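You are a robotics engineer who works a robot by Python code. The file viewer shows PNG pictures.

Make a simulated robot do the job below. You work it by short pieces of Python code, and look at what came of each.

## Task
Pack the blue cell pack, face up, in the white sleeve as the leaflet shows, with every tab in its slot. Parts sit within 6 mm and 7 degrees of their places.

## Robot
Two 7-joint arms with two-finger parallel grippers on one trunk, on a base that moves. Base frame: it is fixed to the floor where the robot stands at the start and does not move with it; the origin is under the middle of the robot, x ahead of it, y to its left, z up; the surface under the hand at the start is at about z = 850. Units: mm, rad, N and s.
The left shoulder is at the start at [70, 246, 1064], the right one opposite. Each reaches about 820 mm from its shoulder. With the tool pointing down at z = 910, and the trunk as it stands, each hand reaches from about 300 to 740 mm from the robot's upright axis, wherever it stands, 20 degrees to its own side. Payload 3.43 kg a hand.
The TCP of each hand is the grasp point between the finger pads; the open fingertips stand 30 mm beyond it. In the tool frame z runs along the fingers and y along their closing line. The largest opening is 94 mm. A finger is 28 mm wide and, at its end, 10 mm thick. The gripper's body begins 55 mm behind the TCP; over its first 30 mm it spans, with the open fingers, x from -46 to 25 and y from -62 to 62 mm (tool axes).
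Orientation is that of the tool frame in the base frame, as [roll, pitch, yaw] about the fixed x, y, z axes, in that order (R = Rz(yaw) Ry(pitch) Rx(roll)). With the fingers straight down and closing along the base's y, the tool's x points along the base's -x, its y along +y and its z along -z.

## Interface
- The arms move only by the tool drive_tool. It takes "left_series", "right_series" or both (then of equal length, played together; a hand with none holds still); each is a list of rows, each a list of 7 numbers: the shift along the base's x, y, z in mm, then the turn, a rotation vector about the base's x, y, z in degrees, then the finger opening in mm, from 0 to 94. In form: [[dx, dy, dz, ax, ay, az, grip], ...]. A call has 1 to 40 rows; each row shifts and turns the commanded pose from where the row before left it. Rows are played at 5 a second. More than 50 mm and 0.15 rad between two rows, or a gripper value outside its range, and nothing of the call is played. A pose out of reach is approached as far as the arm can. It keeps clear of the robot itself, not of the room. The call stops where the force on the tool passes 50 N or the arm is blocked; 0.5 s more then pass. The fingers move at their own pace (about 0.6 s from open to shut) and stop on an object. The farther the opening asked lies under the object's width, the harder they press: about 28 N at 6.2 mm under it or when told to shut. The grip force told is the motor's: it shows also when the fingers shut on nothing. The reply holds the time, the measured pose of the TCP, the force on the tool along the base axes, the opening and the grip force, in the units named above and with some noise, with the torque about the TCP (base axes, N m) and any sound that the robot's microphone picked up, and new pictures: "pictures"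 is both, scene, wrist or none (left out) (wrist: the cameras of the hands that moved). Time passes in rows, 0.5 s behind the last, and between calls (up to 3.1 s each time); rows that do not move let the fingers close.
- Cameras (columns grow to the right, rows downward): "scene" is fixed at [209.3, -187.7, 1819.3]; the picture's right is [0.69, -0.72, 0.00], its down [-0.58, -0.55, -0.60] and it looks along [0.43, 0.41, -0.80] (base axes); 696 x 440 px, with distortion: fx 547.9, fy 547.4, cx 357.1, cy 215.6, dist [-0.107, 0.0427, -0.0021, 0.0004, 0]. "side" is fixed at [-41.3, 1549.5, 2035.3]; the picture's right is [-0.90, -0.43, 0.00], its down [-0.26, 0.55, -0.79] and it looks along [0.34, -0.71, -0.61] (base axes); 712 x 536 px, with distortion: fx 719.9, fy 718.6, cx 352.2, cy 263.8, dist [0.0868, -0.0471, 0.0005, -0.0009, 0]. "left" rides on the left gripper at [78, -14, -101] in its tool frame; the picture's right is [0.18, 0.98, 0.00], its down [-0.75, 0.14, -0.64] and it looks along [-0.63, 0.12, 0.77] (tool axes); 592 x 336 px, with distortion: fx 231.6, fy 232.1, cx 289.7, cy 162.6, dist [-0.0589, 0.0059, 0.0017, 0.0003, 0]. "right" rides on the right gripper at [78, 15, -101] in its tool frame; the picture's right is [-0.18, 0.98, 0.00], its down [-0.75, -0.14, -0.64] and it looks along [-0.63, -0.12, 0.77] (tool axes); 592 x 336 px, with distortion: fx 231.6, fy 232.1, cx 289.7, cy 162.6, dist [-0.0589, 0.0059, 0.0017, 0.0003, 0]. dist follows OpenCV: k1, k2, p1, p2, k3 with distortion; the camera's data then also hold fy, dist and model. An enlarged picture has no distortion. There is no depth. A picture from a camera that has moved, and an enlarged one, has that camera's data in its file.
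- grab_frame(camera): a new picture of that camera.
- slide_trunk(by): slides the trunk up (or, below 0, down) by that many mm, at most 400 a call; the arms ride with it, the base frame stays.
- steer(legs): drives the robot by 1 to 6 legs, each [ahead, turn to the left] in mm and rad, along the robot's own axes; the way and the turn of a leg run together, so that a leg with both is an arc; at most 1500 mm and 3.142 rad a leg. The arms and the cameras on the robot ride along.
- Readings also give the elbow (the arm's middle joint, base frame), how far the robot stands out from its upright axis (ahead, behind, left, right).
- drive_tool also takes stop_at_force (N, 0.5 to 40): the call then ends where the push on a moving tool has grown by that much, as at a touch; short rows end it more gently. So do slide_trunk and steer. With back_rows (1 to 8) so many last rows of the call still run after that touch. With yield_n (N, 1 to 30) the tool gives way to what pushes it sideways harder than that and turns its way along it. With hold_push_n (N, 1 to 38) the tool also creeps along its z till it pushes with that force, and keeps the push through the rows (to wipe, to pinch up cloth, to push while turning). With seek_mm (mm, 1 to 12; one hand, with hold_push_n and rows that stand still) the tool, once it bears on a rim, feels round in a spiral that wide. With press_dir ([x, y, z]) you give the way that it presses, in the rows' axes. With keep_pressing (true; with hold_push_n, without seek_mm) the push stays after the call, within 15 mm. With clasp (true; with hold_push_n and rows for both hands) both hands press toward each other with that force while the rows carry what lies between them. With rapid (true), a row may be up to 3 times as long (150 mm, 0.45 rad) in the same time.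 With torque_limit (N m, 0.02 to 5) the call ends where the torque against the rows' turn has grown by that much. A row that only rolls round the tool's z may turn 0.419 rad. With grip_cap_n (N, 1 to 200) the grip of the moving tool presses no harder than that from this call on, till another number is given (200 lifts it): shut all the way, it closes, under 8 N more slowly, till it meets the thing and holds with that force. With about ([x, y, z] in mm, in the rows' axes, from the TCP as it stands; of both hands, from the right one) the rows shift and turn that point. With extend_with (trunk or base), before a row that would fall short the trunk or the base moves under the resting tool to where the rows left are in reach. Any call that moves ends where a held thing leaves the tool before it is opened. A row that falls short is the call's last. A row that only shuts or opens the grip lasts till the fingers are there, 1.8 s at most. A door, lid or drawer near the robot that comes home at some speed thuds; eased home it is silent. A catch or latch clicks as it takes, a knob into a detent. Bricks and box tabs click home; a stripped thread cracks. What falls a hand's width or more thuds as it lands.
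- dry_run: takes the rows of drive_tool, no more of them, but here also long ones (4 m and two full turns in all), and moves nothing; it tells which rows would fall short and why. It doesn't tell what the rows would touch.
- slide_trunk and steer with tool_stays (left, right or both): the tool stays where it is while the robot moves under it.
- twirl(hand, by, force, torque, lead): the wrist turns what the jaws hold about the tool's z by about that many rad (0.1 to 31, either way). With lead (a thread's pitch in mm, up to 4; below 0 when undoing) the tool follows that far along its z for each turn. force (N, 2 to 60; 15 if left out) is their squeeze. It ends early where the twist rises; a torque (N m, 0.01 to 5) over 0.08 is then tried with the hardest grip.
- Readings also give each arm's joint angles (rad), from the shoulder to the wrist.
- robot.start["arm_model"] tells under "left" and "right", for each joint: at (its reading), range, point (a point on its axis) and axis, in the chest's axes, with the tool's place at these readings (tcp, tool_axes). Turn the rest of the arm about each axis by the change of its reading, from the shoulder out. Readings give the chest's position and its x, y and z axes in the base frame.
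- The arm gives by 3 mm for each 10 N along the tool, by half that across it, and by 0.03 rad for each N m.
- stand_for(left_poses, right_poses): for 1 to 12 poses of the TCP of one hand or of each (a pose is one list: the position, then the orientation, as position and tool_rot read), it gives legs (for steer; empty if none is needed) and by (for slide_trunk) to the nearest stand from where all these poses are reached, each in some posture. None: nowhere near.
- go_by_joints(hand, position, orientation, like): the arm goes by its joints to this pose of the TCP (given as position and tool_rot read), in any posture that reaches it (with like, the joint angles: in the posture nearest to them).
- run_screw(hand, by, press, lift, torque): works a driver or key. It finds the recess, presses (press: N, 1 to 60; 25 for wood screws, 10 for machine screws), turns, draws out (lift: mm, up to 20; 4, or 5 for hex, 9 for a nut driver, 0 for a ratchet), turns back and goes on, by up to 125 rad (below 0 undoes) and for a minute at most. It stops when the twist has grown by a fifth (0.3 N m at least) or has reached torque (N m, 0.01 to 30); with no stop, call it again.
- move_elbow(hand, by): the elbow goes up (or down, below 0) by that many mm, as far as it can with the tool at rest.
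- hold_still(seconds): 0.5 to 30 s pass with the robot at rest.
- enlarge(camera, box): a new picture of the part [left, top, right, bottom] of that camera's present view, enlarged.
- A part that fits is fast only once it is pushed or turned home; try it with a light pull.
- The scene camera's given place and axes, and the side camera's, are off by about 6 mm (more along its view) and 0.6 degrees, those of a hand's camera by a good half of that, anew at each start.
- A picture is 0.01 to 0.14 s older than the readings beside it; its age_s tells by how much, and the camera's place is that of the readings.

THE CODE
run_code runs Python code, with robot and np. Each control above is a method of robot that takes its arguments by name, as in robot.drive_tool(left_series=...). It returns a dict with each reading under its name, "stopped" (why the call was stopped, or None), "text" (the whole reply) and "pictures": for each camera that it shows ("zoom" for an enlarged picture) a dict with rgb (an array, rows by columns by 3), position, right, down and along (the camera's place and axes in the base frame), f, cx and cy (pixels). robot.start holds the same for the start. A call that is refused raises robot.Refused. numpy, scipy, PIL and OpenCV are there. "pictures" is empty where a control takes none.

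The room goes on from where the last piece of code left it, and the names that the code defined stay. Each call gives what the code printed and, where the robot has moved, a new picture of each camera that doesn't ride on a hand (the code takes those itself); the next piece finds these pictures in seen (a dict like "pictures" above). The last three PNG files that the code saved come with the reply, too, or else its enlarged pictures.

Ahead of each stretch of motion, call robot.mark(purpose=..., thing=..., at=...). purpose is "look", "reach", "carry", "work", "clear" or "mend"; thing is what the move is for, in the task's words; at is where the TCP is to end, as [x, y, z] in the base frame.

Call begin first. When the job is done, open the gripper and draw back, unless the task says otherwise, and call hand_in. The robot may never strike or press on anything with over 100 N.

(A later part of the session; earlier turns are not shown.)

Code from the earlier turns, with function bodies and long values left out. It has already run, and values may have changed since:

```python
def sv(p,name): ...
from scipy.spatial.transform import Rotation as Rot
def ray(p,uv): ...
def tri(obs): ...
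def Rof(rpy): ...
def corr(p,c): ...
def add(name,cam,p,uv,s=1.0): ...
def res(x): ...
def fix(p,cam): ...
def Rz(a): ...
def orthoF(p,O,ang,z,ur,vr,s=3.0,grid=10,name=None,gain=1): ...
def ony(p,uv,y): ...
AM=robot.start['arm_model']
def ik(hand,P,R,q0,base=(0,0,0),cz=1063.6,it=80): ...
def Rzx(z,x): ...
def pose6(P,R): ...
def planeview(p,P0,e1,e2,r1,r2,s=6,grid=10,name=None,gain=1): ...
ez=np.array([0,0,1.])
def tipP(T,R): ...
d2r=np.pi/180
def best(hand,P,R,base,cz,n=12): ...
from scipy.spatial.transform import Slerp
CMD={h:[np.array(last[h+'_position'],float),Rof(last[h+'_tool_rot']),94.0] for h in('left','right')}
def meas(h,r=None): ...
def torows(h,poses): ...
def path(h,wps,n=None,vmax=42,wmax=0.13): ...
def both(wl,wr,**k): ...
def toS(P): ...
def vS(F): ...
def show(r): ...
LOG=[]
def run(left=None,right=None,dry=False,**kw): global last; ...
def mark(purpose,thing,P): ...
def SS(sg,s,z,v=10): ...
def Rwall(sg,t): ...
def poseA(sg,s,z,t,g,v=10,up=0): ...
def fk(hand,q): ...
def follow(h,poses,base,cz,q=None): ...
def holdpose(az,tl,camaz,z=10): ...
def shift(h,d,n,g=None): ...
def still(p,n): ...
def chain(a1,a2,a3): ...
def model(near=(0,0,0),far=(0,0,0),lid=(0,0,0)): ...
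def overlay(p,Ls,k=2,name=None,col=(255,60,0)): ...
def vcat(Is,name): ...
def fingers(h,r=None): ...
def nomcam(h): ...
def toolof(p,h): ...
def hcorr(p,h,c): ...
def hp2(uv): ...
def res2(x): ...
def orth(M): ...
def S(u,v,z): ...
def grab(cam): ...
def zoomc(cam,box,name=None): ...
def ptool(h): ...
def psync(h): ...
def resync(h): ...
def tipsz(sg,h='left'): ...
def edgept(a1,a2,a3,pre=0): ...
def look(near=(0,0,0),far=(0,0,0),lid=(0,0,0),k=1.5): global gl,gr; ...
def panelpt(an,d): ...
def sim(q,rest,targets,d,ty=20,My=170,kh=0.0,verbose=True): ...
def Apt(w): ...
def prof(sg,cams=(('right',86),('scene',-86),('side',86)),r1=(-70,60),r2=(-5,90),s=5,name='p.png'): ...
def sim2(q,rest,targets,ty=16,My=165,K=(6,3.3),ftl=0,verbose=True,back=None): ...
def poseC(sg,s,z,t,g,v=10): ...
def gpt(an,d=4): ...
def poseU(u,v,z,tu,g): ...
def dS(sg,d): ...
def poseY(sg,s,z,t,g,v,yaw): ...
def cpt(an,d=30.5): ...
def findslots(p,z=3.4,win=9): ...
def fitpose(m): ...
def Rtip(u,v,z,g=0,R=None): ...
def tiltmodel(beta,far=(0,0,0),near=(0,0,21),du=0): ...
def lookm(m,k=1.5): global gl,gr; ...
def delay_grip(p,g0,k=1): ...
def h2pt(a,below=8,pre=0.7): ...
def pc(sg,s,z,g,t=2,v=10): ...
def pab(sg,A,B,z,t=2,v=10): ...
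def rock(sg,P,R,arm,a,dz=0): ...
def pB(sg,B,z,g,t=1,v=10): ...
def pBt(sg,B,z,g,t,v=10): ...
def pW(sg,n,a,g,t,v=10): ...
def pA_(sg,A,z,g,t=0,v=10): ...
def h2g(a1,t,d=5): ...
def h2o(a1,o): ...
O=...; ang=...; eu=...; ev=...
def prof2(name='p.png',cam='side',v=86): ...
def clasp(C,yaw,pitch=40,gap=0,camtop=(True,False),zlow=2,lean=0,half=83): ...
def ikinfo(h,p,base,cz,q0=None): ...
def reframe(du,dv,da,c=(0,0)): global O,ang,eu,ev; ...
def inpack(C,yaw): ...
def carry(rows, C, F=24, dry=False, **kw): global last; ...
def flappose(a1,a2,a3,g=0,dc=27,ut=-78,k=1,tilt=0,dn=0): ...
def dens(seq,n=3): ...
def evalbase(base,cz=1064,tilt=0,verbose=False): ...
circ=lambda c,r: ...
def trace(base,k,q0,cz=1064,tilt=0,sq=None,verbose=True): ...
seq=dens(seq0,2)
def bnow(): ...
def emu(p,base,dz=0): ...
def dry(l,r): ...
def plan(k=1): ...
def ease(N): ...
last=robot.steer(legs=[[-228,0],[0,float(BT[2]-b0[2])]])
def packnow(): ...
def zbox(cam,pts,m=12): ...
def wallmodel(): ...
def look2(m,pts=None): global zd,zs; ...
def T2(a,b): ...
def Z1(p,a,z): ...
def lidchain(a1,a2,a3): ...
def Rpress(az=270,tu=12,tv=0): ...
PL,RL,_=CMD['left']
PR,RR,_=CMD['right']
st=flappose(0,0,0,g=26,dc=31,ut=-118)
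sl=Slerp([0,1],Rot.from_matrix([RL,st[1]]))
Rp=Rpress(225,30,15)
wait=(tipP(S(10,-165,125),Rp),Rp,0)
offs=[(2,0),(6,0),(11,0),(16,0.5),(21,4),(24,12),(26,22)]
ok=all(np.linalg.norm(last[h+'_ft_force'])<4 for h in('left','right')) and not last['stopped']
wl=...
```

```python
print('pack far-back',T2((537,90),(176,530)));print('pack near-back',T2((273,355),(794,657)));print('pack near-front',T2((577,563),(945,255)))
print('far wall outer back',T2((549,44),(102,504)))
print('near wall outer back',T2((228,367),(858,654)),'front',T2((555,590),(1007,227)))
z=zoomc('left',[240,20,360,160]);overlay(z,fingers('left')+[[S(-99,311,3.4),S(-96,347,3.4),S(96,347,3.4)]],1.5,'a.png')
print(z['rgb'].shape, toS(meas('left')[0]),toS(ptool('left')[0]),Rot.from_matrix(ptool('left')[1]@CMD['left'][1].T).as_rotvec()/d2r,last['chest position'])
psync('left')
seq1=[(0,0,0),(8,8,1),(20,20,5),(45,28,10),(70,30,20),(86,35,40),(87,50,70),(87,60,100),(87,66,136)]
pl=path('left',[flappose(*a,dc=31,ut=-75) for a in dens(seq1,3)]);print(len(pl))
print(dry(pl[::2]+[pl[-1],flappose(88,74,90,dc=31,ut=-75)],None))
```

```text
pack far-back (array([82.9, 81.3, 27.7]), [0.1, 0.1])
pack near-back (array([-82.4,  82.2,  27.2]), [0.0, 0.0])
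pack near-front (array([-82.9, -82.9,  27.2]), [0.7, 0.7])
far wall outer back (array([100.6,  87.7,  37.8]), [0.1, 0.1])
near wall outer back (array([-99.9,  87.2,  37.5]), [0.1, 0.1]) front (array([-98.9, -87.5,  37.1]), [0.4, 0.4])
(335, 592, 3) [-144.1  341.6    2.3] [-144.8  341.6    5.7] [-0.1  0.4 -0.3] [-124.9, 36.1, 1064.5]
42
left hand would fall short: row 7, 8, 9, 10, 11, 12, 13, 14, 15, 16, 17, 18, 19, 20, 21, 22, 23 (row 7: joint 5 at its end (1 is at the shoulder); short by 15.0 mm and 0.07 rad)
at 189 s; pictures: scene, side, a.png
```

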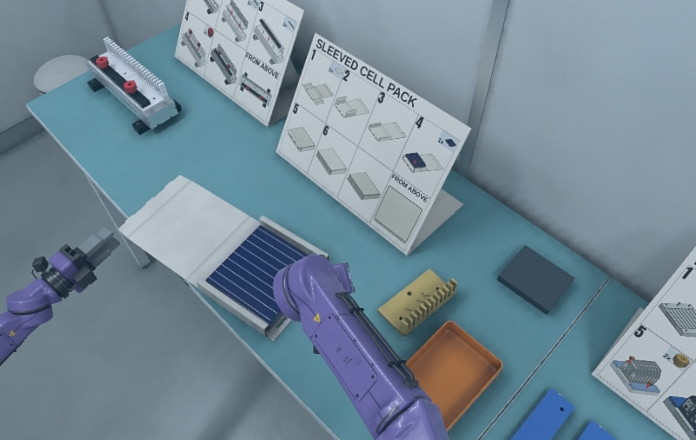

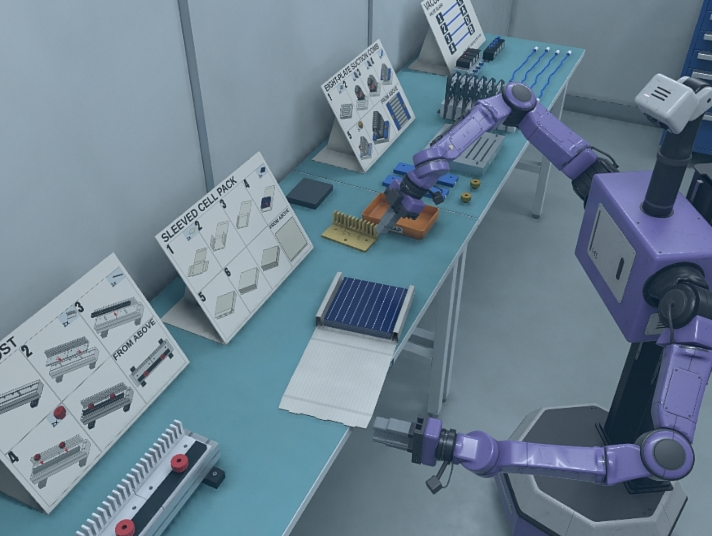

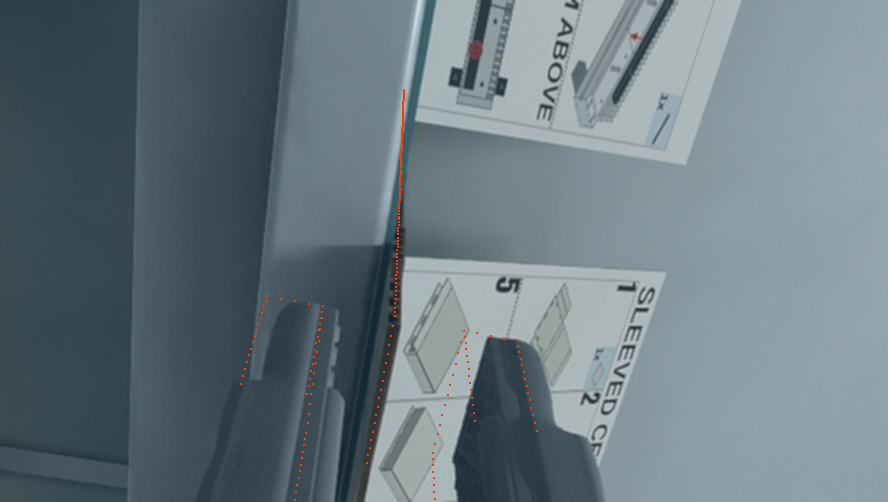

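```python
print(last['left_elbow'],last['right_joint angles'],last['right_elbow'])
B=bnow()
full=[flappose(0,0,0,dc=31,ut=-75)]+pl[2::2]+[pl[-1],flappose(88,74,90,dc=31,ut=-75)]
for dz in(0,-30,-60,-100,-140,-180):
    L=[tuple(CMD['left'])]+full;Rr=[wait]*(len(L)-1)+[(tipP(S(10,-68,95),Rp),Rp,0)]
    L+=[flappose(90,88,90,dc=20,ut=-75,dn=-12)];Rr+=[(tipP(S(10,-72,47),Rp),Rp,0)]
    print(dz,dry([emu(p,B,dz) for p in L],[emu(p,B,dz) for p in Rr])[-150:],'|',dry([emu(p,B,dz) for p in [tuple(CMD['left'])]+pl[:39]],[emu(wait,B,dz)]*40)[-100:])
trace(B,1,last['left_joint angles'],1064-120,sq=dens(seq1,2))
```

```text
[-207.7, 518.1, 894.9] [2.292, 0.768, 0.939, 1.733, 1.288, 1.203, -2.991] [315.2, -198.3, 1201.1]
0 8, 9, 10, 11, 12, 13, 14, 15, 16, 17, 18, 19, 20, 21, 22, 23, 24, 25 (row 8: joint 5 at its end (1 is at the shoulder); short by 15.0 mm and 0.07 rad) | 9, 30, 31, 33, 36 (row 14: joint 5 at its end (1 is at the shoulder); short by 14.0 mm and 0.07 rad)
-30  8.0 mm and 0.035 rad) | right hand would fall short: row 1, 2, 17, 20 (row 1: joint 7 at its end (1 is at the shoulder); short by 5.0 mm and 0.0 rad) | ld fall short: row 1 (row 1: joint 7 at its end (1 is at the shoulder); short by 5.0 mm and 0.0 rad)
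-60 , 7, 8, 9, 10, 11, 12, 13, 14, 15, 16, 17, 18, 19, 20, 21, 22, 23, 24 (row 1: joint 7 at its end (1 is at the shoulder); short by 35.0 mm and 0.0 rad) |  36, 37, 38, 39, 40 (row 1: joint 7 at its end (1 is at the shoulder); short by 35.0 mm and 0.0 rad)
-100 , 7, 8, 9, 10, 11, 12, 13, 14, 15, 16, 17, 18, 19, 20, 21, 22, 23, 24 (row 1: joint 7 at its end (1 is at the shoulder); short by 75.0 mm and 0.0 rad) |  36, 37, 38, 39, 40 (row 1: joint 7 at its end (1 is at the shoulder); short by 75.0 mm and 0.0 rad)
-140 8, 9, 10, 11, 12, 13, 14, 15, 16, 17, 18, 19, 20, 21, 22, 23, 24, 25 (row 1: joint 7 at its end (1 is at the shoulder); short by 115.0 mm and 0.0 rad) | 36, 37, 38, 39, 40 (row 1: joint 7 at its end (1 is at the shoulder); short by 115.0 mm and 0.0 rad)
-180 8, 9, 10, 11, 12, 13, 14, 15, 16, 17, 18, 19, 20, 21, 22, 23, 24, 25 (row 1: joint 7 at its end (1 is at the shoulder); short by 155.0 mm and 0.0 rad) | 36, 37, 38, 39, 40 (row 1: joint 7 at its end (1 is at the shoulder); short by 155.0 mm and 0.0 rad)
[0. 0. 0.] [1.03, 1.03, 2.03, 1.52, 2.16, -0.04, 0.74] 0.53 0 [-187.  566.  868.]
[4. 4. 0.] [1.41, 1.09, 1.61, 1.55, 2.1, -0.14, 0.9] 0.77 0 [-187.  576.  920.]
[8. 8. 1.] [1.76, 1.08, 1.25, 1.59, 2.2, -0.2, 0.84] 0.66 0 [-186.  576.  965.]
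[14. 14.  3.] [2.17, 0.99, 0.83, 1.64, 2.35, -0.29, 0.72] 0.51 0 [-180.  564. 1029.]
[20. 20.  5.] [2.47, 0.81, 0.53, 1.7, 2.46, -0.38, 0.66] 0.4 0 [-170.  535. 1093.]
[32. 24.  8.] [2.72, 0.49, 0.29, 1.77, 2.61, -0.5, 0.61] 0.25 0 [-150.  466. 1168.]
[45. 28. 10.] [2.87, 0.16, 0.18, 1.83, 2.75, -0.6, 0.56] 0.09 0 [-126.  374. 1213.]
[58. 29. 15.] [2.97, -0.1, 0.17, 1.88, 2.86, -0.63, 0.41] 0.0 8 [-109.  297. 1222.]
[70. 30. 20.] [2.97, -0.39, 0.18, 1.93, 2.86, -0.67, 0.33] 0.0 129 [ -70.  226. 1200.]
[78. 32. 30.] [2.97, -0.4, 0.29, 1.97, 2.86, -0.67, -0.11] 0.0 193 [ -68.  221. 1198.]
[86. 35. 40.] [2.97, -0.4, 0.42, 2.02, 2.86, -0.73, -0.68] 0.0 273 [ -68.  218. 1197.]
[86. 42. 55.] [1.21, 0.37, 2.08, 2.1, 2.86, -1.34, -3.0] 0.0 324 [ -9. 494. 860.]
[87. 50. 70.] [1.57, 0.48, 1.68, 2.11, 2.86, -1.31, -3.0] 0.0 338 [-20. 519. 948.]
[87. 55. 85.] [1.96, 0.45, 1.3, 2.13, 2.86, -1.27, -3.0] 0.0 354 [ -30.  505. 1041.]
[ 87.  60. 100.] [2.32, 0.28, 0.97, 2.15, 2.86, -1.23, -3.0] 0.0 365 [ -37.  450. 1125.]
[ 87.  63. 118.] [2.64, -0.02, 0.7, 2.15, 2.86, -1.15, -3.0] 0.0 367 [ -46.  348. 1187.]
[ 87.  66. 136.] [2.89, -0.39, 0.53, 2.13, 2.86, -1.06, -3.0] 0.0 352 [ -51.  227. 1191.]
at 189 s; pictures: scene, side
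```

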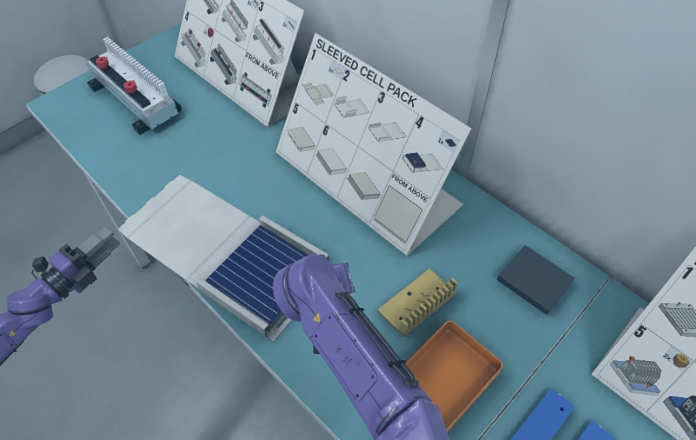

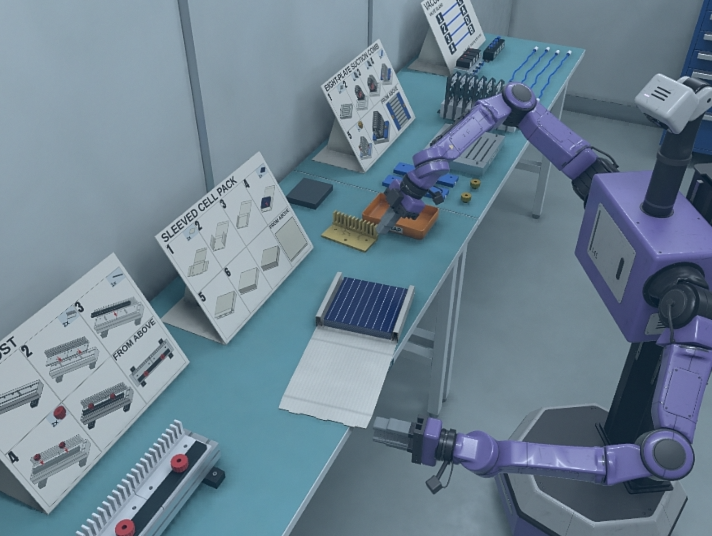

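```python
for dz in(0,-20,-40,-60,-80,-120):
    L=[tuple(CMD['left'])]+full
    print(dz,dry([emu(p,B,dz) for p in L],None),'\n    |',dry([emu(p,B,dz) for p in [tuple(CMD['left']),full[0]]+pl[2:40]],None))
```

```text
0 left hand would fall short: row 8, 9, 10, 11, 12, 13, 14, 15, 16, 17, 18, 19, 20, 21, 22, 23, 24 (row 8: joint 5 at its end (1 is at the shoulder); short by 15.0 mm and 0.07 rad) 
    | left hand would fall short: row 13, 14, 15, 16, 17, 18, 19, 20, 21, 22, 23, 24, 25, 26, 27, 28, 29, 30, 32, 35 (row 13: joint 5 at its end (1 is at the shoulder); short by 14.0 mm and 0.07 rad)
-20 left hand would fall short: row 8, 9, 10, 11, 12, 13, 14, 15, 16, 17, 18, 19, 20, 21, 22, 23, 24 (row 8: joint 5 at its end (1 is at the shoulder); short by 12.0 mm and 0.052 rad) 
    | left hand would fall short: row 13, 14, 15, 16, 17, 18, 19, 20, 21, 22, 23, 24, 25, 26, 27, 28, 29, 30, 31, 32, 35 (row 13: joint 5 at its end (1 is at the shoulder); short by 12.0 mm and 0.052 rad)
-40 left hand would fall short: row 8, 9, 10, 11, 12, 13, 14, 15, 16, 17, 18, 19, 20, 21, 22, 23, 24 (row 8: joint 5 at its end (1 is at the shoulder); short by 4.0 mm and 0.017 rad) 
    | left hand would fall short: row 13, 14, 15, 16, 17, 18, 19, 20, 21, 22, 23, 24, 25, 26, 27, 28, 29, 30, 31, 32, 33, 34, 35, 37, 39 (row 13: joint 5 at its end (1 is at the shoulder); short by 4.0 mm and 0.017 rad)
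-60 left hand would fall short: row 9, 10, 11, 12, 13, 14, 15, 16, 17, 18, 19, 20, 21, 22, 23, 24 (row 9: joint 5 at its end (1 is at the shoulder); short by 41.0 mm and 0.209 rad) 
    | left hand would fall short: row 14, 15, 16, 17, 18, 19, 20, 21, 22, 23, 24, 25, 26, 27, 28, 29, 30, 31, 32, 33, 34, 35, 36, 37, 38, 39, 40 (row 14: joint 5 at its end (1 is at the shoulder); short by 17.0 mm and 0.087 rad)
-80 left hand would fall short: row 9, 10, 11, 12, 13, 14, 15, 16, 17, 18, 19, 20, 21, 22, 23, 24 (row 9: joint 5 at its end (1 is at the shoulder); short by 18.0 mm and 0.105 rad) 
    | left hand would fall short: row 15, 16, 17, 18, 19, 20, 21, 22, 23, 24, 25, 26, 27, 28, 29, 30, 31, 32, 33, 34, 35, 36, 37, 38, 39, 40 (row 15: joint 5 at its end (1 is at the shoulder); short by 19.0 mm and 0.105 rad)
-120 left hand would fall short: row 10, 11, 12, 13, 14, 15, 16, 17, 18, 19, 20, 21, 22, 23, 24 (row 10: joint 1, 5 at its end (1 is at the shoulder); short by 30.0 mm and 0.14 rad) 
    | left hand would fall short: row 16, 17, 18, 19, 20, 21, 22, 23, 24, 25, 26, 27, 28, 29, 30, 31, 32, 33, 34, 35, 36, 37, 38, 39, 40 (row 16: joint 1, 5 at its end (1 is at the shoulder); short by 5.0 mm and 0.017 rad)
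at 189 s; pictures: scene, side
```

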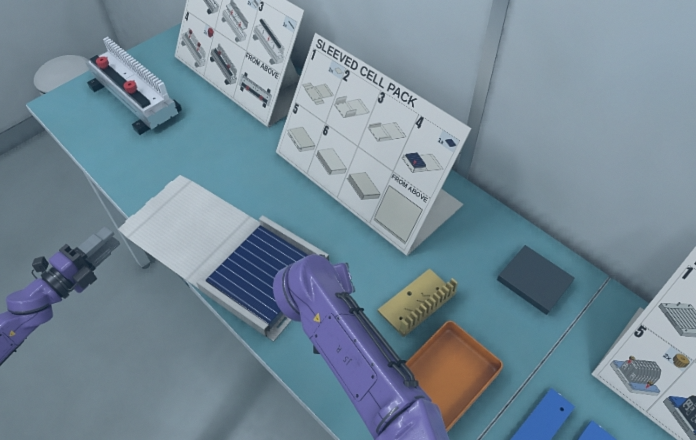

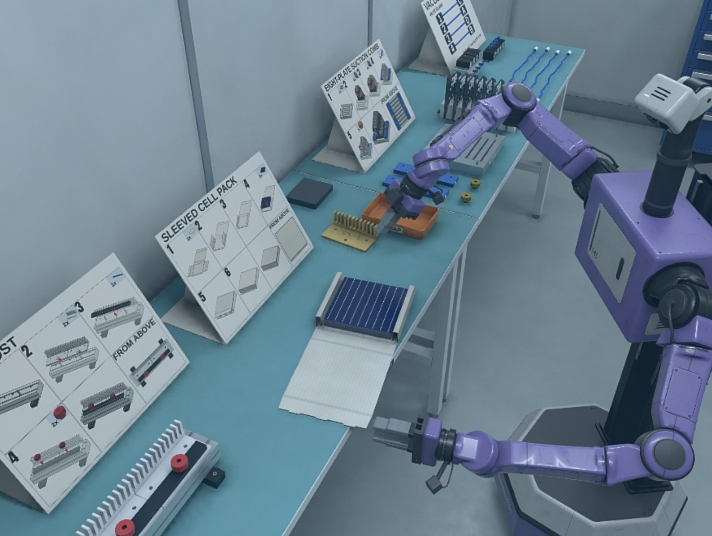

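```python
def ik0(hand,P,R,q0,base,cz,it=200):
    Bm=Rz(base[2]);Pc=Bm.T@(np.array(P,float)-[base[0],base[1],cz]);Rc=Bm.T@R
    rg=np.array(AM[hand]['range']);q=np.array(q0,float)
    for k in range(it):
        p,r,pts,axs=fk(hand,q);e=np.r_[(Pc-p)/300,Rot.from_matrix(Rc@r.T).as_rotvec()]
        if np.linalg.norm(e)<3e-4: break
        J=np.vstack([np.cross(axs,p-pts).T/300,axs.T]);dq=J.T@np.linalg.solve(J@J.T+2e-3*np.eye(6),e)
        q=np.clip(q+dq*min(1,0.2/np.abs(dq).max()),rg[:,0],rg[:,1])
    return q,np.linalg.norm(e)*300
qn=np.array(last['left_joint angles']);Bc=(-124.9,36.1,B[2]);cz=1064.5
def fkw(h,q):
    p,r,_,_=fk(h,q);return Rz(Bc[2])@p+[Bc[0],Bc[1],cz],Rz(Bc[2])@r
P0,R0=fkw('left',qn);print(toS(P0))
for q0 in([0.47,0.85,2.5,1.45,-0.1,-0.17,2.7],[0.7,0.9,2.2,1.45,0.5,-0.2,2.2],[0.9,0.95,1.9,1.45,0.9,-0.3,2.0]):
    q,e=ik0('left',P0,R0,q0,Bc,cz);print(np.round(q,2).tolist(),round(e,1))
    print('  swing',[np.round(toS(fkw('left',qn+(q-qn)*t)[0]+30*fkw('left',qn+(q-qn)*t)[1][:,2])).tolist() for t in np.linspace(0,1,7)])
    qq=q.copy();out=[]
    for p in [full[0]]+pl[3:]:
        qq,e=ik0('left',p[0],p[1],qq,Bc,cz);out.append(np.r_[qq,e])
    for o in out[:12:2]+out[12::6]+[out[-1]]: print('    ',np.round(o,2).tolist())
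```

```text
[-143.1  340.2    3.4]
[0.48, 0.86, 2.53, 1.45, -0.09, -0.17, 2.7] 0.0
  swing [[-113.0, 340.0, 3.0], [-114.0, 348.0, -13.0], [-115.0, 361.0, -17.0], [-115.0, 369.0, -11.0], [-115.0, 369.0, -1.0], [-114.0, 357.0, 7.0], [-113.0, 340.0, 3.0]]
     [0.62, 0.76, 2.45, 1.28, -0.11, -0.2, 2.71, 0.0]
     [0.82, 0.93, 2.25, 1.49, -0.27, -0.0, 2.6, 0.0]
     [1.06, 1.03, 2.0, 1.61, -0.33, 0.14, 2.49, 0.01]
     [1.38, 1.07, 1.7, 1.72, -0.28, 0.28, 2.27, 0.06]
     [1.63, 1.04, 1.48, 1.82, -0.2, 0.43, 1.98, 0.01]
     [1.81, 0.97, 1.35, 1.9, -0.16, 0.59, 1.7, 0.01]
     [1.93, 0.87, 1.25, 1.95, -0.16, 0.74, 1.47, 0.01]
     [2.16, 0.48, 1.02, 2.0, -0.21, 1.11, 0.89, 0.01]
     [2.3, 0.09, 0.81, 1.95, -0.21, 1.29, 0.42, 0.0]
     [2.4, -0.27, 0.62, 1.9, -0.14, 1.35, -0.02, 0.0]
     [2.39, -0.4, 0.52, 1.88, -0.14, 1.38, -0.66, 0.07]
     [2.38, -0.4, 0.5, 1.88, -0.15, 1.39, -0.91, 0.08]
[0.58, 0.94, 2.36, 1.45, 0.56, -0.19, 2.17] 0.0
  swing [[-113.0, 340.0, 3.0], [-113.0, 346.0, -13.0], [-114.0, 356.0, -19.0], [-114.0, 364.0, -17.0], [-114.0, 365.0, -8.0], [-113.0, 357.0, 0.0], [-113.0, 340.0, 3.0]]
     [0.73, 0.83, 2.25, 1.28, 0.53, -0.22, 2.21, 0.08]
     [0.82, 0.93, 2.25, 1.49, 0.36, -0.0, 1.97, 0.06]
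     [0.92, 0.98, 2.2, 1.61, 0.24, 0.14, 1.84, 0.07]
     [1.07, 1.01, 2.08, 1.72, 0.15, 0.29, 1.68, 0.06]
     [1.23, 1.01, 1.96, 1.82, 0.09, 0.45, 1.48, 0.03]
     [1.37, 0.96, 1.86, 1.9, 0.03, 0.62, 1.26, 0.02]
     [1.48, 0.89, 1.76, 1.95, -0.04, 0.77, 1.04, 0.01]
     [1.72, 0.61, 1.47, 2.0, -0.25, 1.14, 0.45, 0.0]
     [1.89, 0.35, 1.17, 1.95, -0.37, 1.34, -0.06, 0.0]
     [2.04, 0.11, 0.9, 1.9, -0.38, 1.43, -0.54, 0.0]
     [2.19, -0.12, 0.68, 1.88, -0.31, 1.45, -1.0, 0.0]
     [2.25, -0.2, 0.61, 1.88, -0.27, 1.44, -1.15, 0.08]
[0.73, 1.0, 2.13, 1.45, 1.04, -0.27, 1.84] 0.0
  swing [[-113.0, 340.0, 3.0], [-111.0, 343.0, -13.0], [-111.0, 351.0, -20.0], [-110.0, 358.0, -19.0], [-110.0, 360.0, -12.0], [-111.0, 354.0, -2.0], [-113.0, 340.0, 3.0]]
     [0.85, 0.89, 2.03, 1.28, 0.98, -0.28, 1.92, 0.01]
     [0.82, 0.94, 2.25, 1.49, 0.84, -0.0, 1.49, 0.02]
     [0.81, 0.93, 2.36, 1.61, 0.64, 0.18, 1.33, 0.07]
     [0.86, 0.92, 2.37, 1.72, 0.45, 0.34, 1.21, 0.06]
     [0.96, 0.91, 2.31, 1.82, 0.29, 0.51, 1.07, 0.04]
     [1.07, 0.87, 2.22, 1.9, 0.14, 0.67, 0.91, 0.02]
     [1.18, 0.82, 2.11, 1.95, 0.02, 0.81, 0.74, 0.01]
     [1.43, 0.6, 1.76, 2.0, -0.28, 1.15, 0.19, 0.0]
     [1.61, 0.42, 1.43, 1.95, -0.45, 1.33, -0.33, 0.0]
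     [1.77, 0.27, 1.14, 1.9, -0.51, 1.42, -0.83, 0.0]
     [1.95, 0.13, 0.89, 1.88, -0.47, 1.46, -1.33, 0.0]
     [2.01, 0.07, 0.82, 1.88, -0.45, 1.46, -1.49, 0.09]
at 189 s; pictures: none, as the robot has not moved
```

```python
mark('reach','white sleeve front flap',last['left_position'])
try:
    last=robot.go_by_joints(hand='left',position=[float(a) for a in last['left_position']],orientation=[float(a) for a in Rot.from_matrix(st[1]).as_euler('xyz')],like=[0.56,0.92,2.39,1.45,0.42,-0.185,2.28]);show(last)
except robot.Refused as e: print(e)
print(last['left_joint angles'],last['left_elbow'],last['chest position'])
psync('left');print(toS(CMD['left'][0]),Rot.from_matrix(ptool('left')[1]@CMD['left'][1].T).as_rotvec()/d2r)
print(dry(full,None),'|',dry([full[0]]+pl[3:],None))
```

```text
t 191.9 stopped: None
  left tcp [292.7 660.8 852.6] tipS [-114.7  341.     2.3] err [ 0.2 -0.7 -3.4] F [-0.3  1.5  0.4] M [-0.04, -0.02, 0.01] w 26.1 g 0.1
  right tcp [ 509.   175.1 1002.6] tipS [  11.5 -164.7  127. ] err [1.6 0.3 2. ] F [-0.2  0.6  0.1] M [-0.01, -0.01, 0.0] w 0.2 g 21.6
[0.548, 0.92, 2.403, 1.449, 0.497, -0.187, 2.194] [-208.1, 529.5, 910.2] [-124.8, 36.0, 1064.3]
[-145.3  342.4    3.8] [ 0.1 -0.  -0. ]
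every row is in reach | every row is in reach
at 192 s; pictures: scene, side
```

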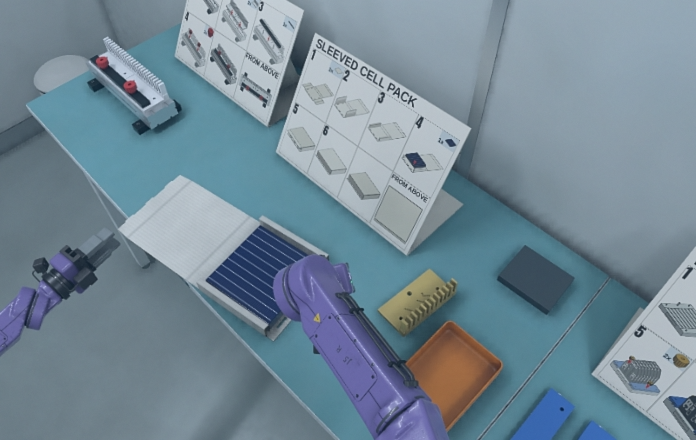

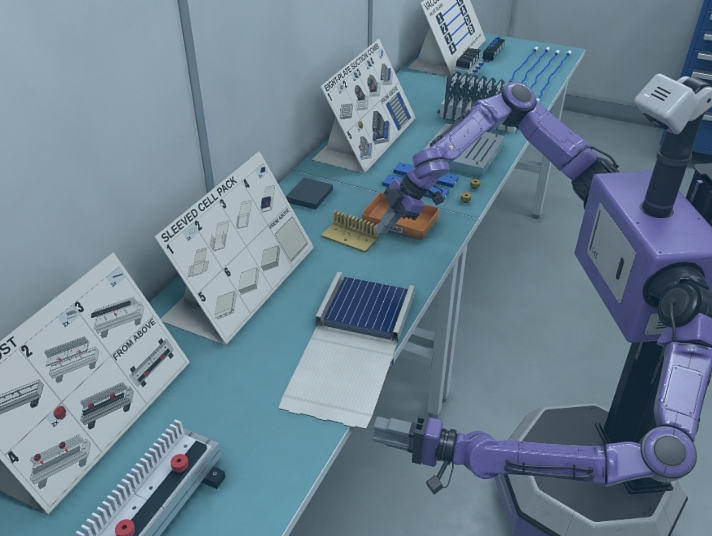

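```python
print([(i,l[1].get('grip_cap_n')) for i,l in enumerate(LOG) if 'grip_cap_n' in l[1]])
gp=flappose(0,0,0,g=20,dc=31,ut=-75,dn=1.5)
mark('reach','white sleeve front flap',gp[0])
ps=path('left',[gp],n=6)+[(gp[0],gp[1],10),(gp[0],gp[1],0),(gp[0],gp[1],0)]
run(ps)
P,R=ptool('left');print(toS(P+30*R[:,2]))
def ffing(h):
    P,R=ptool(h);w=last[h+'_gripper_width']/2;Ls=[]
    for k in(-1,1):
        Ls.append([P+R@np.array(a) for a in [(14,k*(w+10),0),(14,k*(w+10),30),(-14,k*(w+10),30),(-14,k*(w+10),0)]])
    return Ls
look2(ffing('left')+model(None,None),[S(a,b,0) for a in(-160,-20) for b in(280,375)])
```

```text
[]
t 194.4 stopped: None
  left tcp [333.  668.9 853. ] tipS [-73.6 342.9   2.7] err [ 1.4  0.3 -0.7] F [-0.3  0.2  0.3] M [-0.06, 0.1, 0.0] w 2.1 g 27.9
  right tcp [ 509.   175.1 1002.5] tipS [  11.5 -164.7  126.9] err [1.6 0.3 1.9] F [-0.2 -0.8 -0.1] M [-0.01, -0.02, 0.01] w 0.2 g 22.1
   left_mean force : [-0.59, -0.15, -0.06]
   right_mean force : [0.09, 0.15, 0.08]
   left joints allow a turn about the tool's z of : [6.109, -1.222]
[-73.7 342.5   3.3]
at 194 s; pictures: scene, side, a.png, b.png
```

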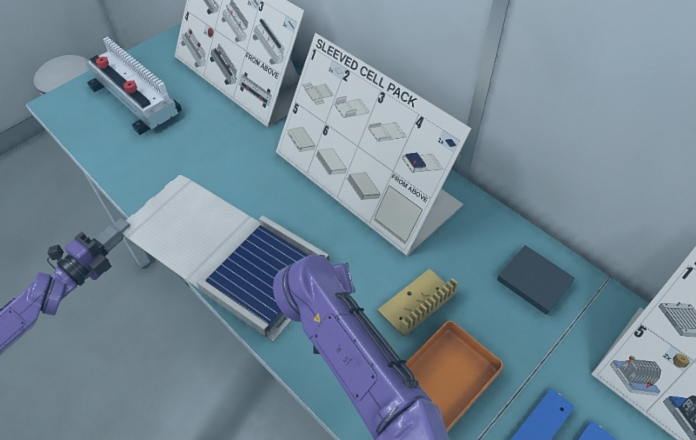

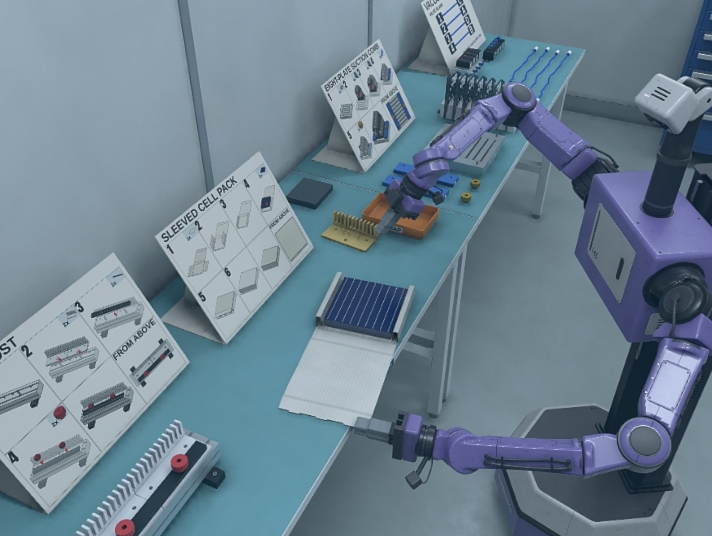

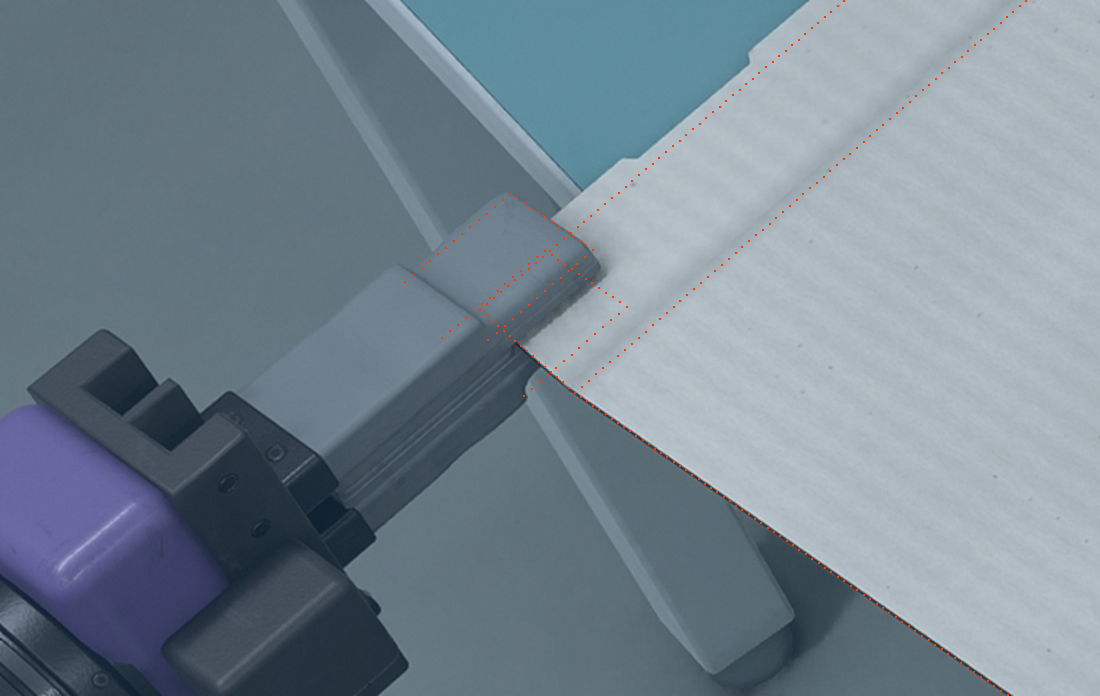

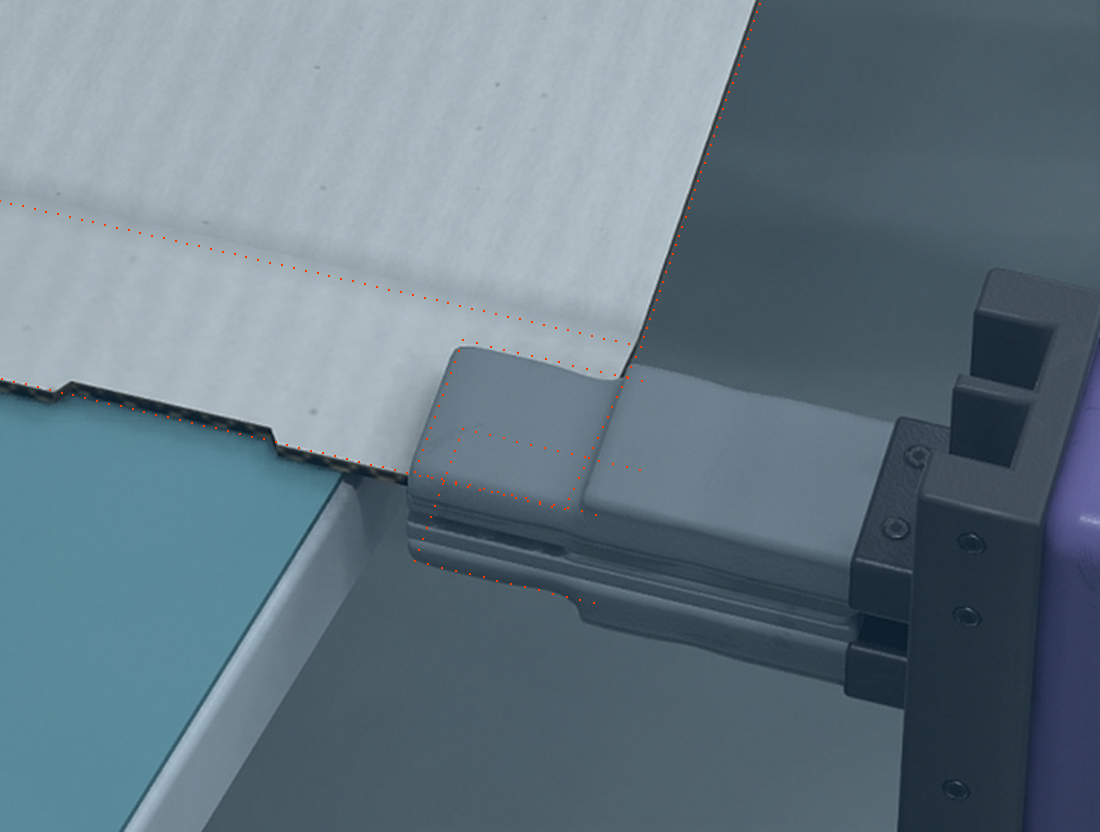

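```python
FP=lambda a,**k: flappose(*a,**{**dict(dc=30.8,ut=-74),**k})
psync('left')
seqA=[(0.4,0,0),(7,7,1),(20,20,6),(40,36,22),(60,48,45)]
pl=path('left',[FP(a) for a in dens(seqA,3)[1:]],vmax=26,wmax=0.13);print(len(pl))
t=dry(pl,None);print(t)
def lidlines(a):
    c=lidchain(*a);w=[99,99,99,96];Ls=[[S(k*w[i],*c[i]) for i in range(4)] for k in(-1,1)]
    return Ls+[[S(-w[i],*c[i]),S(w[i],*c[i])] for i in(1,2,3)]
if 'every' in t:
    mark('work','white sleeve lid',pl[-1][0]);run(pl)
    print(last['left_joint angles'],ptool('left')[0]-CMD['left'][0],Rot.from_matrix(ptool('left')[1]@CMD['left'][1].T).as_rotvec()/d2r)
m=lidlines(seqA[-1])+wallmodel()[:-5];lookm(m);look2(m,[S(a,b,c) for a in(-125,105) for b,c in((-110,0),(130,0),(100,240),(0,240))])
```

```text
23
every row is in reach
t 200.3 stopped: None
  left tcp [ 379.7  356.2 1071. ] tipS [-74.   26.9 220.6] err [ 0.   1.  -1.9] F [ 1.3  0.9 -4. ] M [-0.28, 0.16, 0.36] w 2.1 g 27.8
  right tcp [ 508.3  175.9 1001.1] tipS [  10.9 -163.8  125.5] err [1.  1.2 0.5] F [ 0.5 -0.7  0.2] M [-0.02, 0.01, -0.01] w 0.2 g 22.0
   left joints allow a turn about the tool's z of : [3.665, -3.84]
[1.803, 0.641, 1.361, 2.0, -0.255, 1.091, 0.349] [-1.7  0.7  1.1] [-0.3  0.2  0.1]
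at 200 s; pictures: scene, side, h.png, a.png, b.png
```

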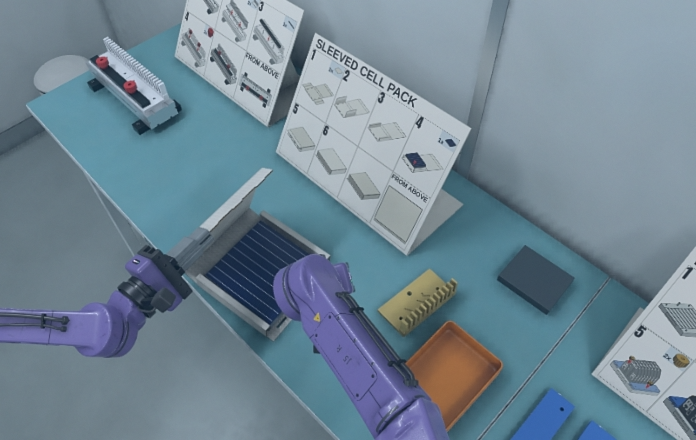

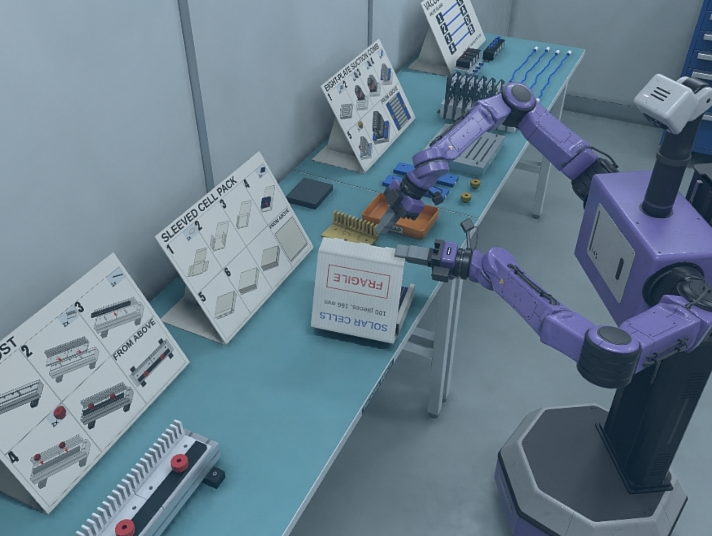

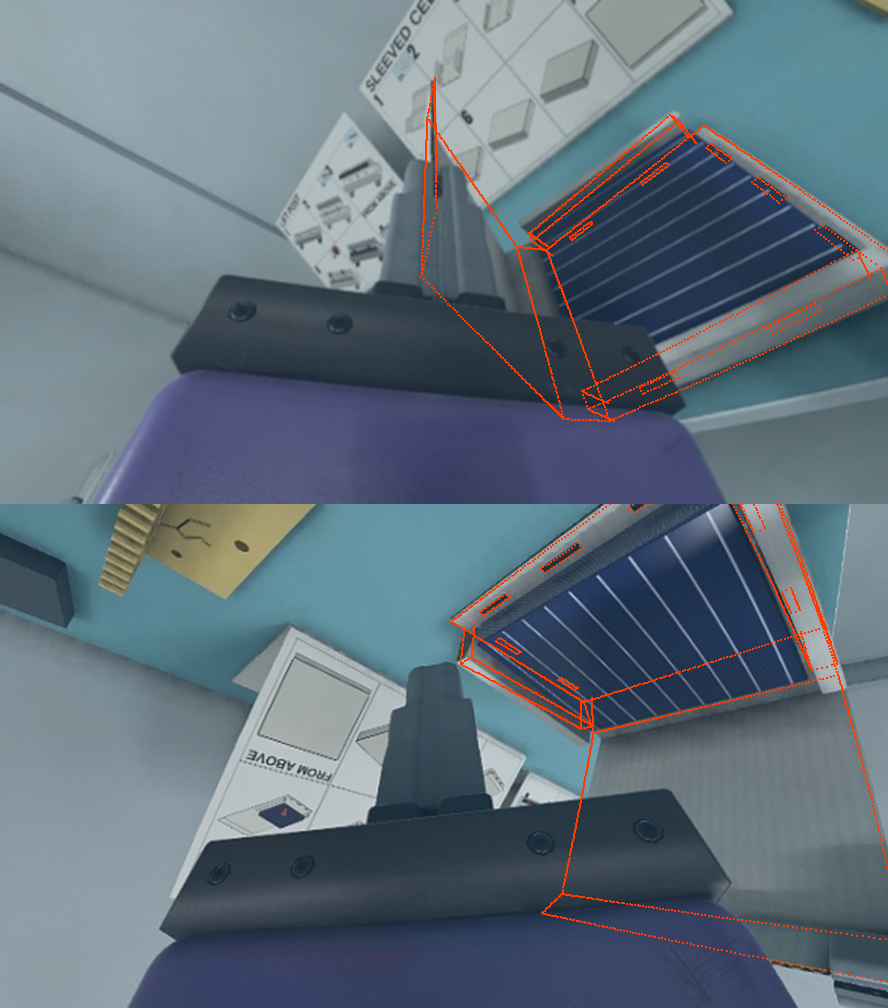

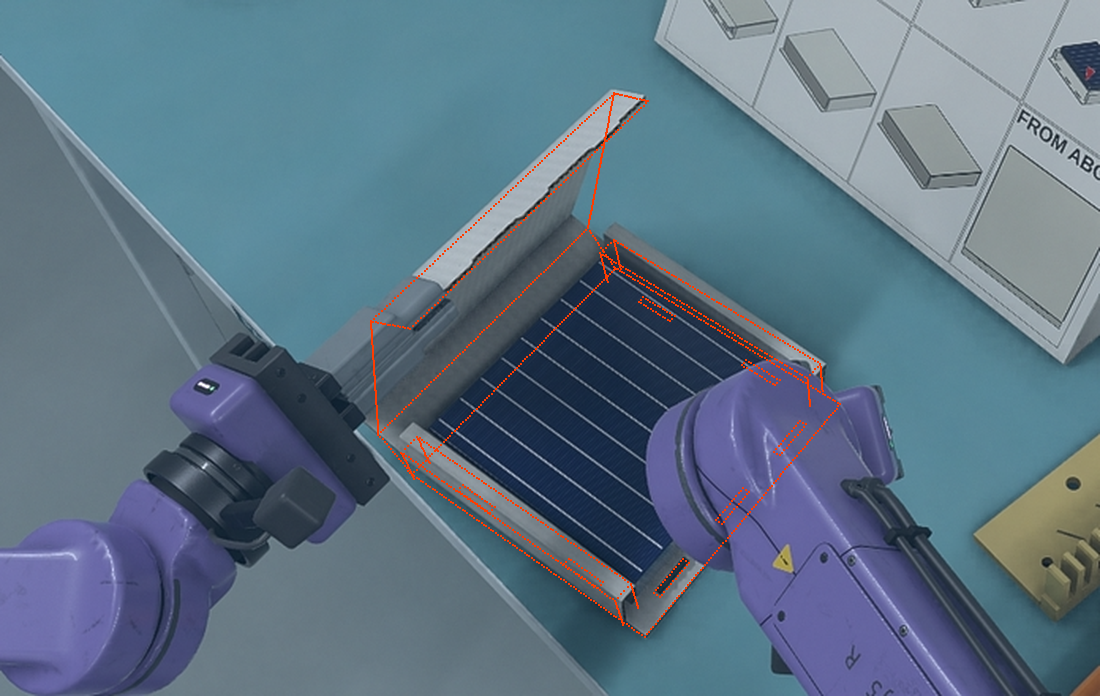

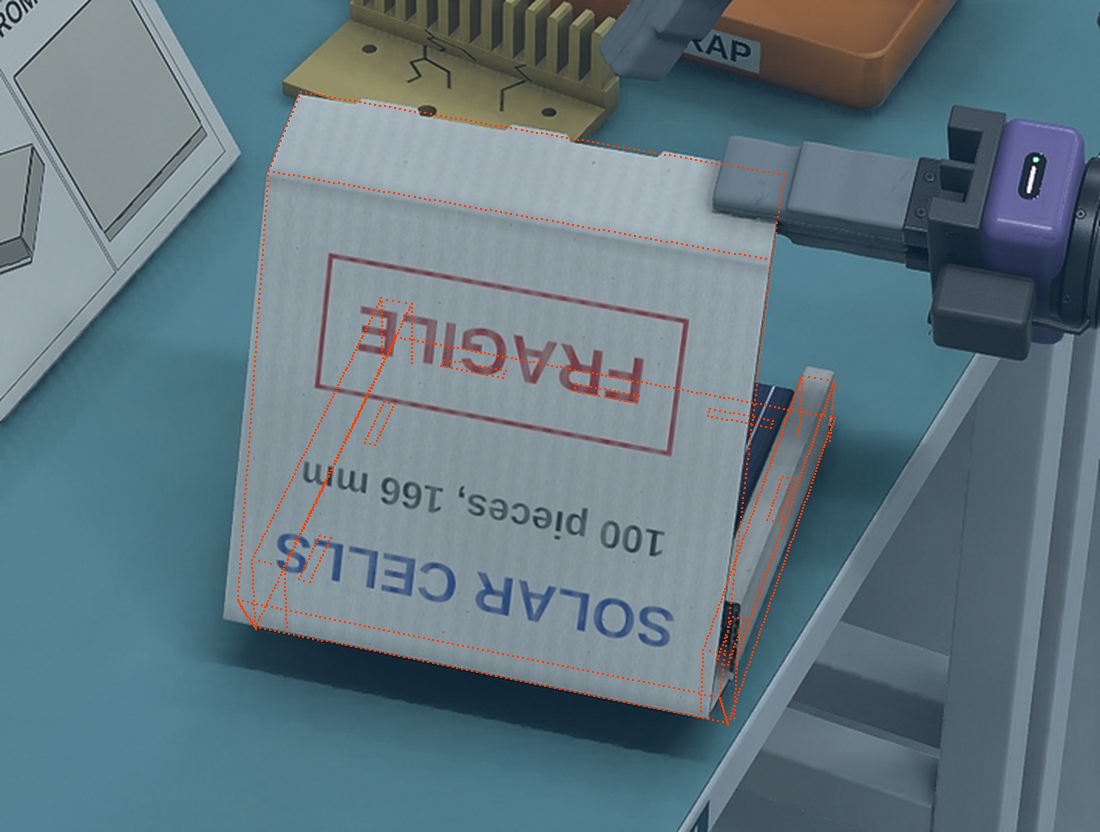

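```python
print('c2 far',T2((573,213),(224,610)),'c3 far',T2((611,90),(266,174)))
print('near wall top outer back',T2((400,435),(740,604)),'front',T2((620,597),(832,370)))
last=robot.hold_still(seconds=1);show(last)
F=np.array(last['left_mean force']);print(F@eu,F@ev,F[2],np.array(last['left_moment'])@eu)
zs=zoomc('scene',zbox('scene',[S(-100,v,z) for v in(50,150) for z in(0,70)],6));zd=zoomc('side',zbox('side',[S(-100,v,z) for v in(50,150) for z in(0,70)],12))
sv(zs,'a.png');planeview(zs,S(-99,0,0),ev,ez,(40,150),(-10,90),s=7,name='b.png',gain=1.3)
```

```text
c2 far (array([100. , 122.9,  40.9]), [0.0, 0.0]) c3 far (array([ 99.3,  56. , 209.3]), [0.2, 0.2])
near wall top outer back (array([-99.1,  82.5,  60.1]), [0.4, 0.4]) front (array([-98.5, -89.9,  40.7]), [0.4, 0.4])
t 201.3 stopped: None
  left tcp [ 379.8  355.9 1071. ] tipS [-73.9  26.5 220.6] err [ 0.1  0.6 -1.9] F [ 1.1  1.7 -5. ] M [-0.28, 0.15, 0.43] w 2.1 g 28.0
  right tcp [ 508.3  176.  1001. ] tipS [  10.9 -163.7  125.4] err [1.  1.3 0.4] F [0.2 0.3 1.1] M [0.01, 0.02, -0.01] w 0.2 g 21.9
   left_mean force : [0.61, 1.74, -4.38]
   right_mean force : [-0.32, 0.09, -0.01]
0.8620810673590495 1.6298822759024905 -4.38 -0.2802959578104954
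at 201 s; pictures: scene, side, a.png, b.png
```

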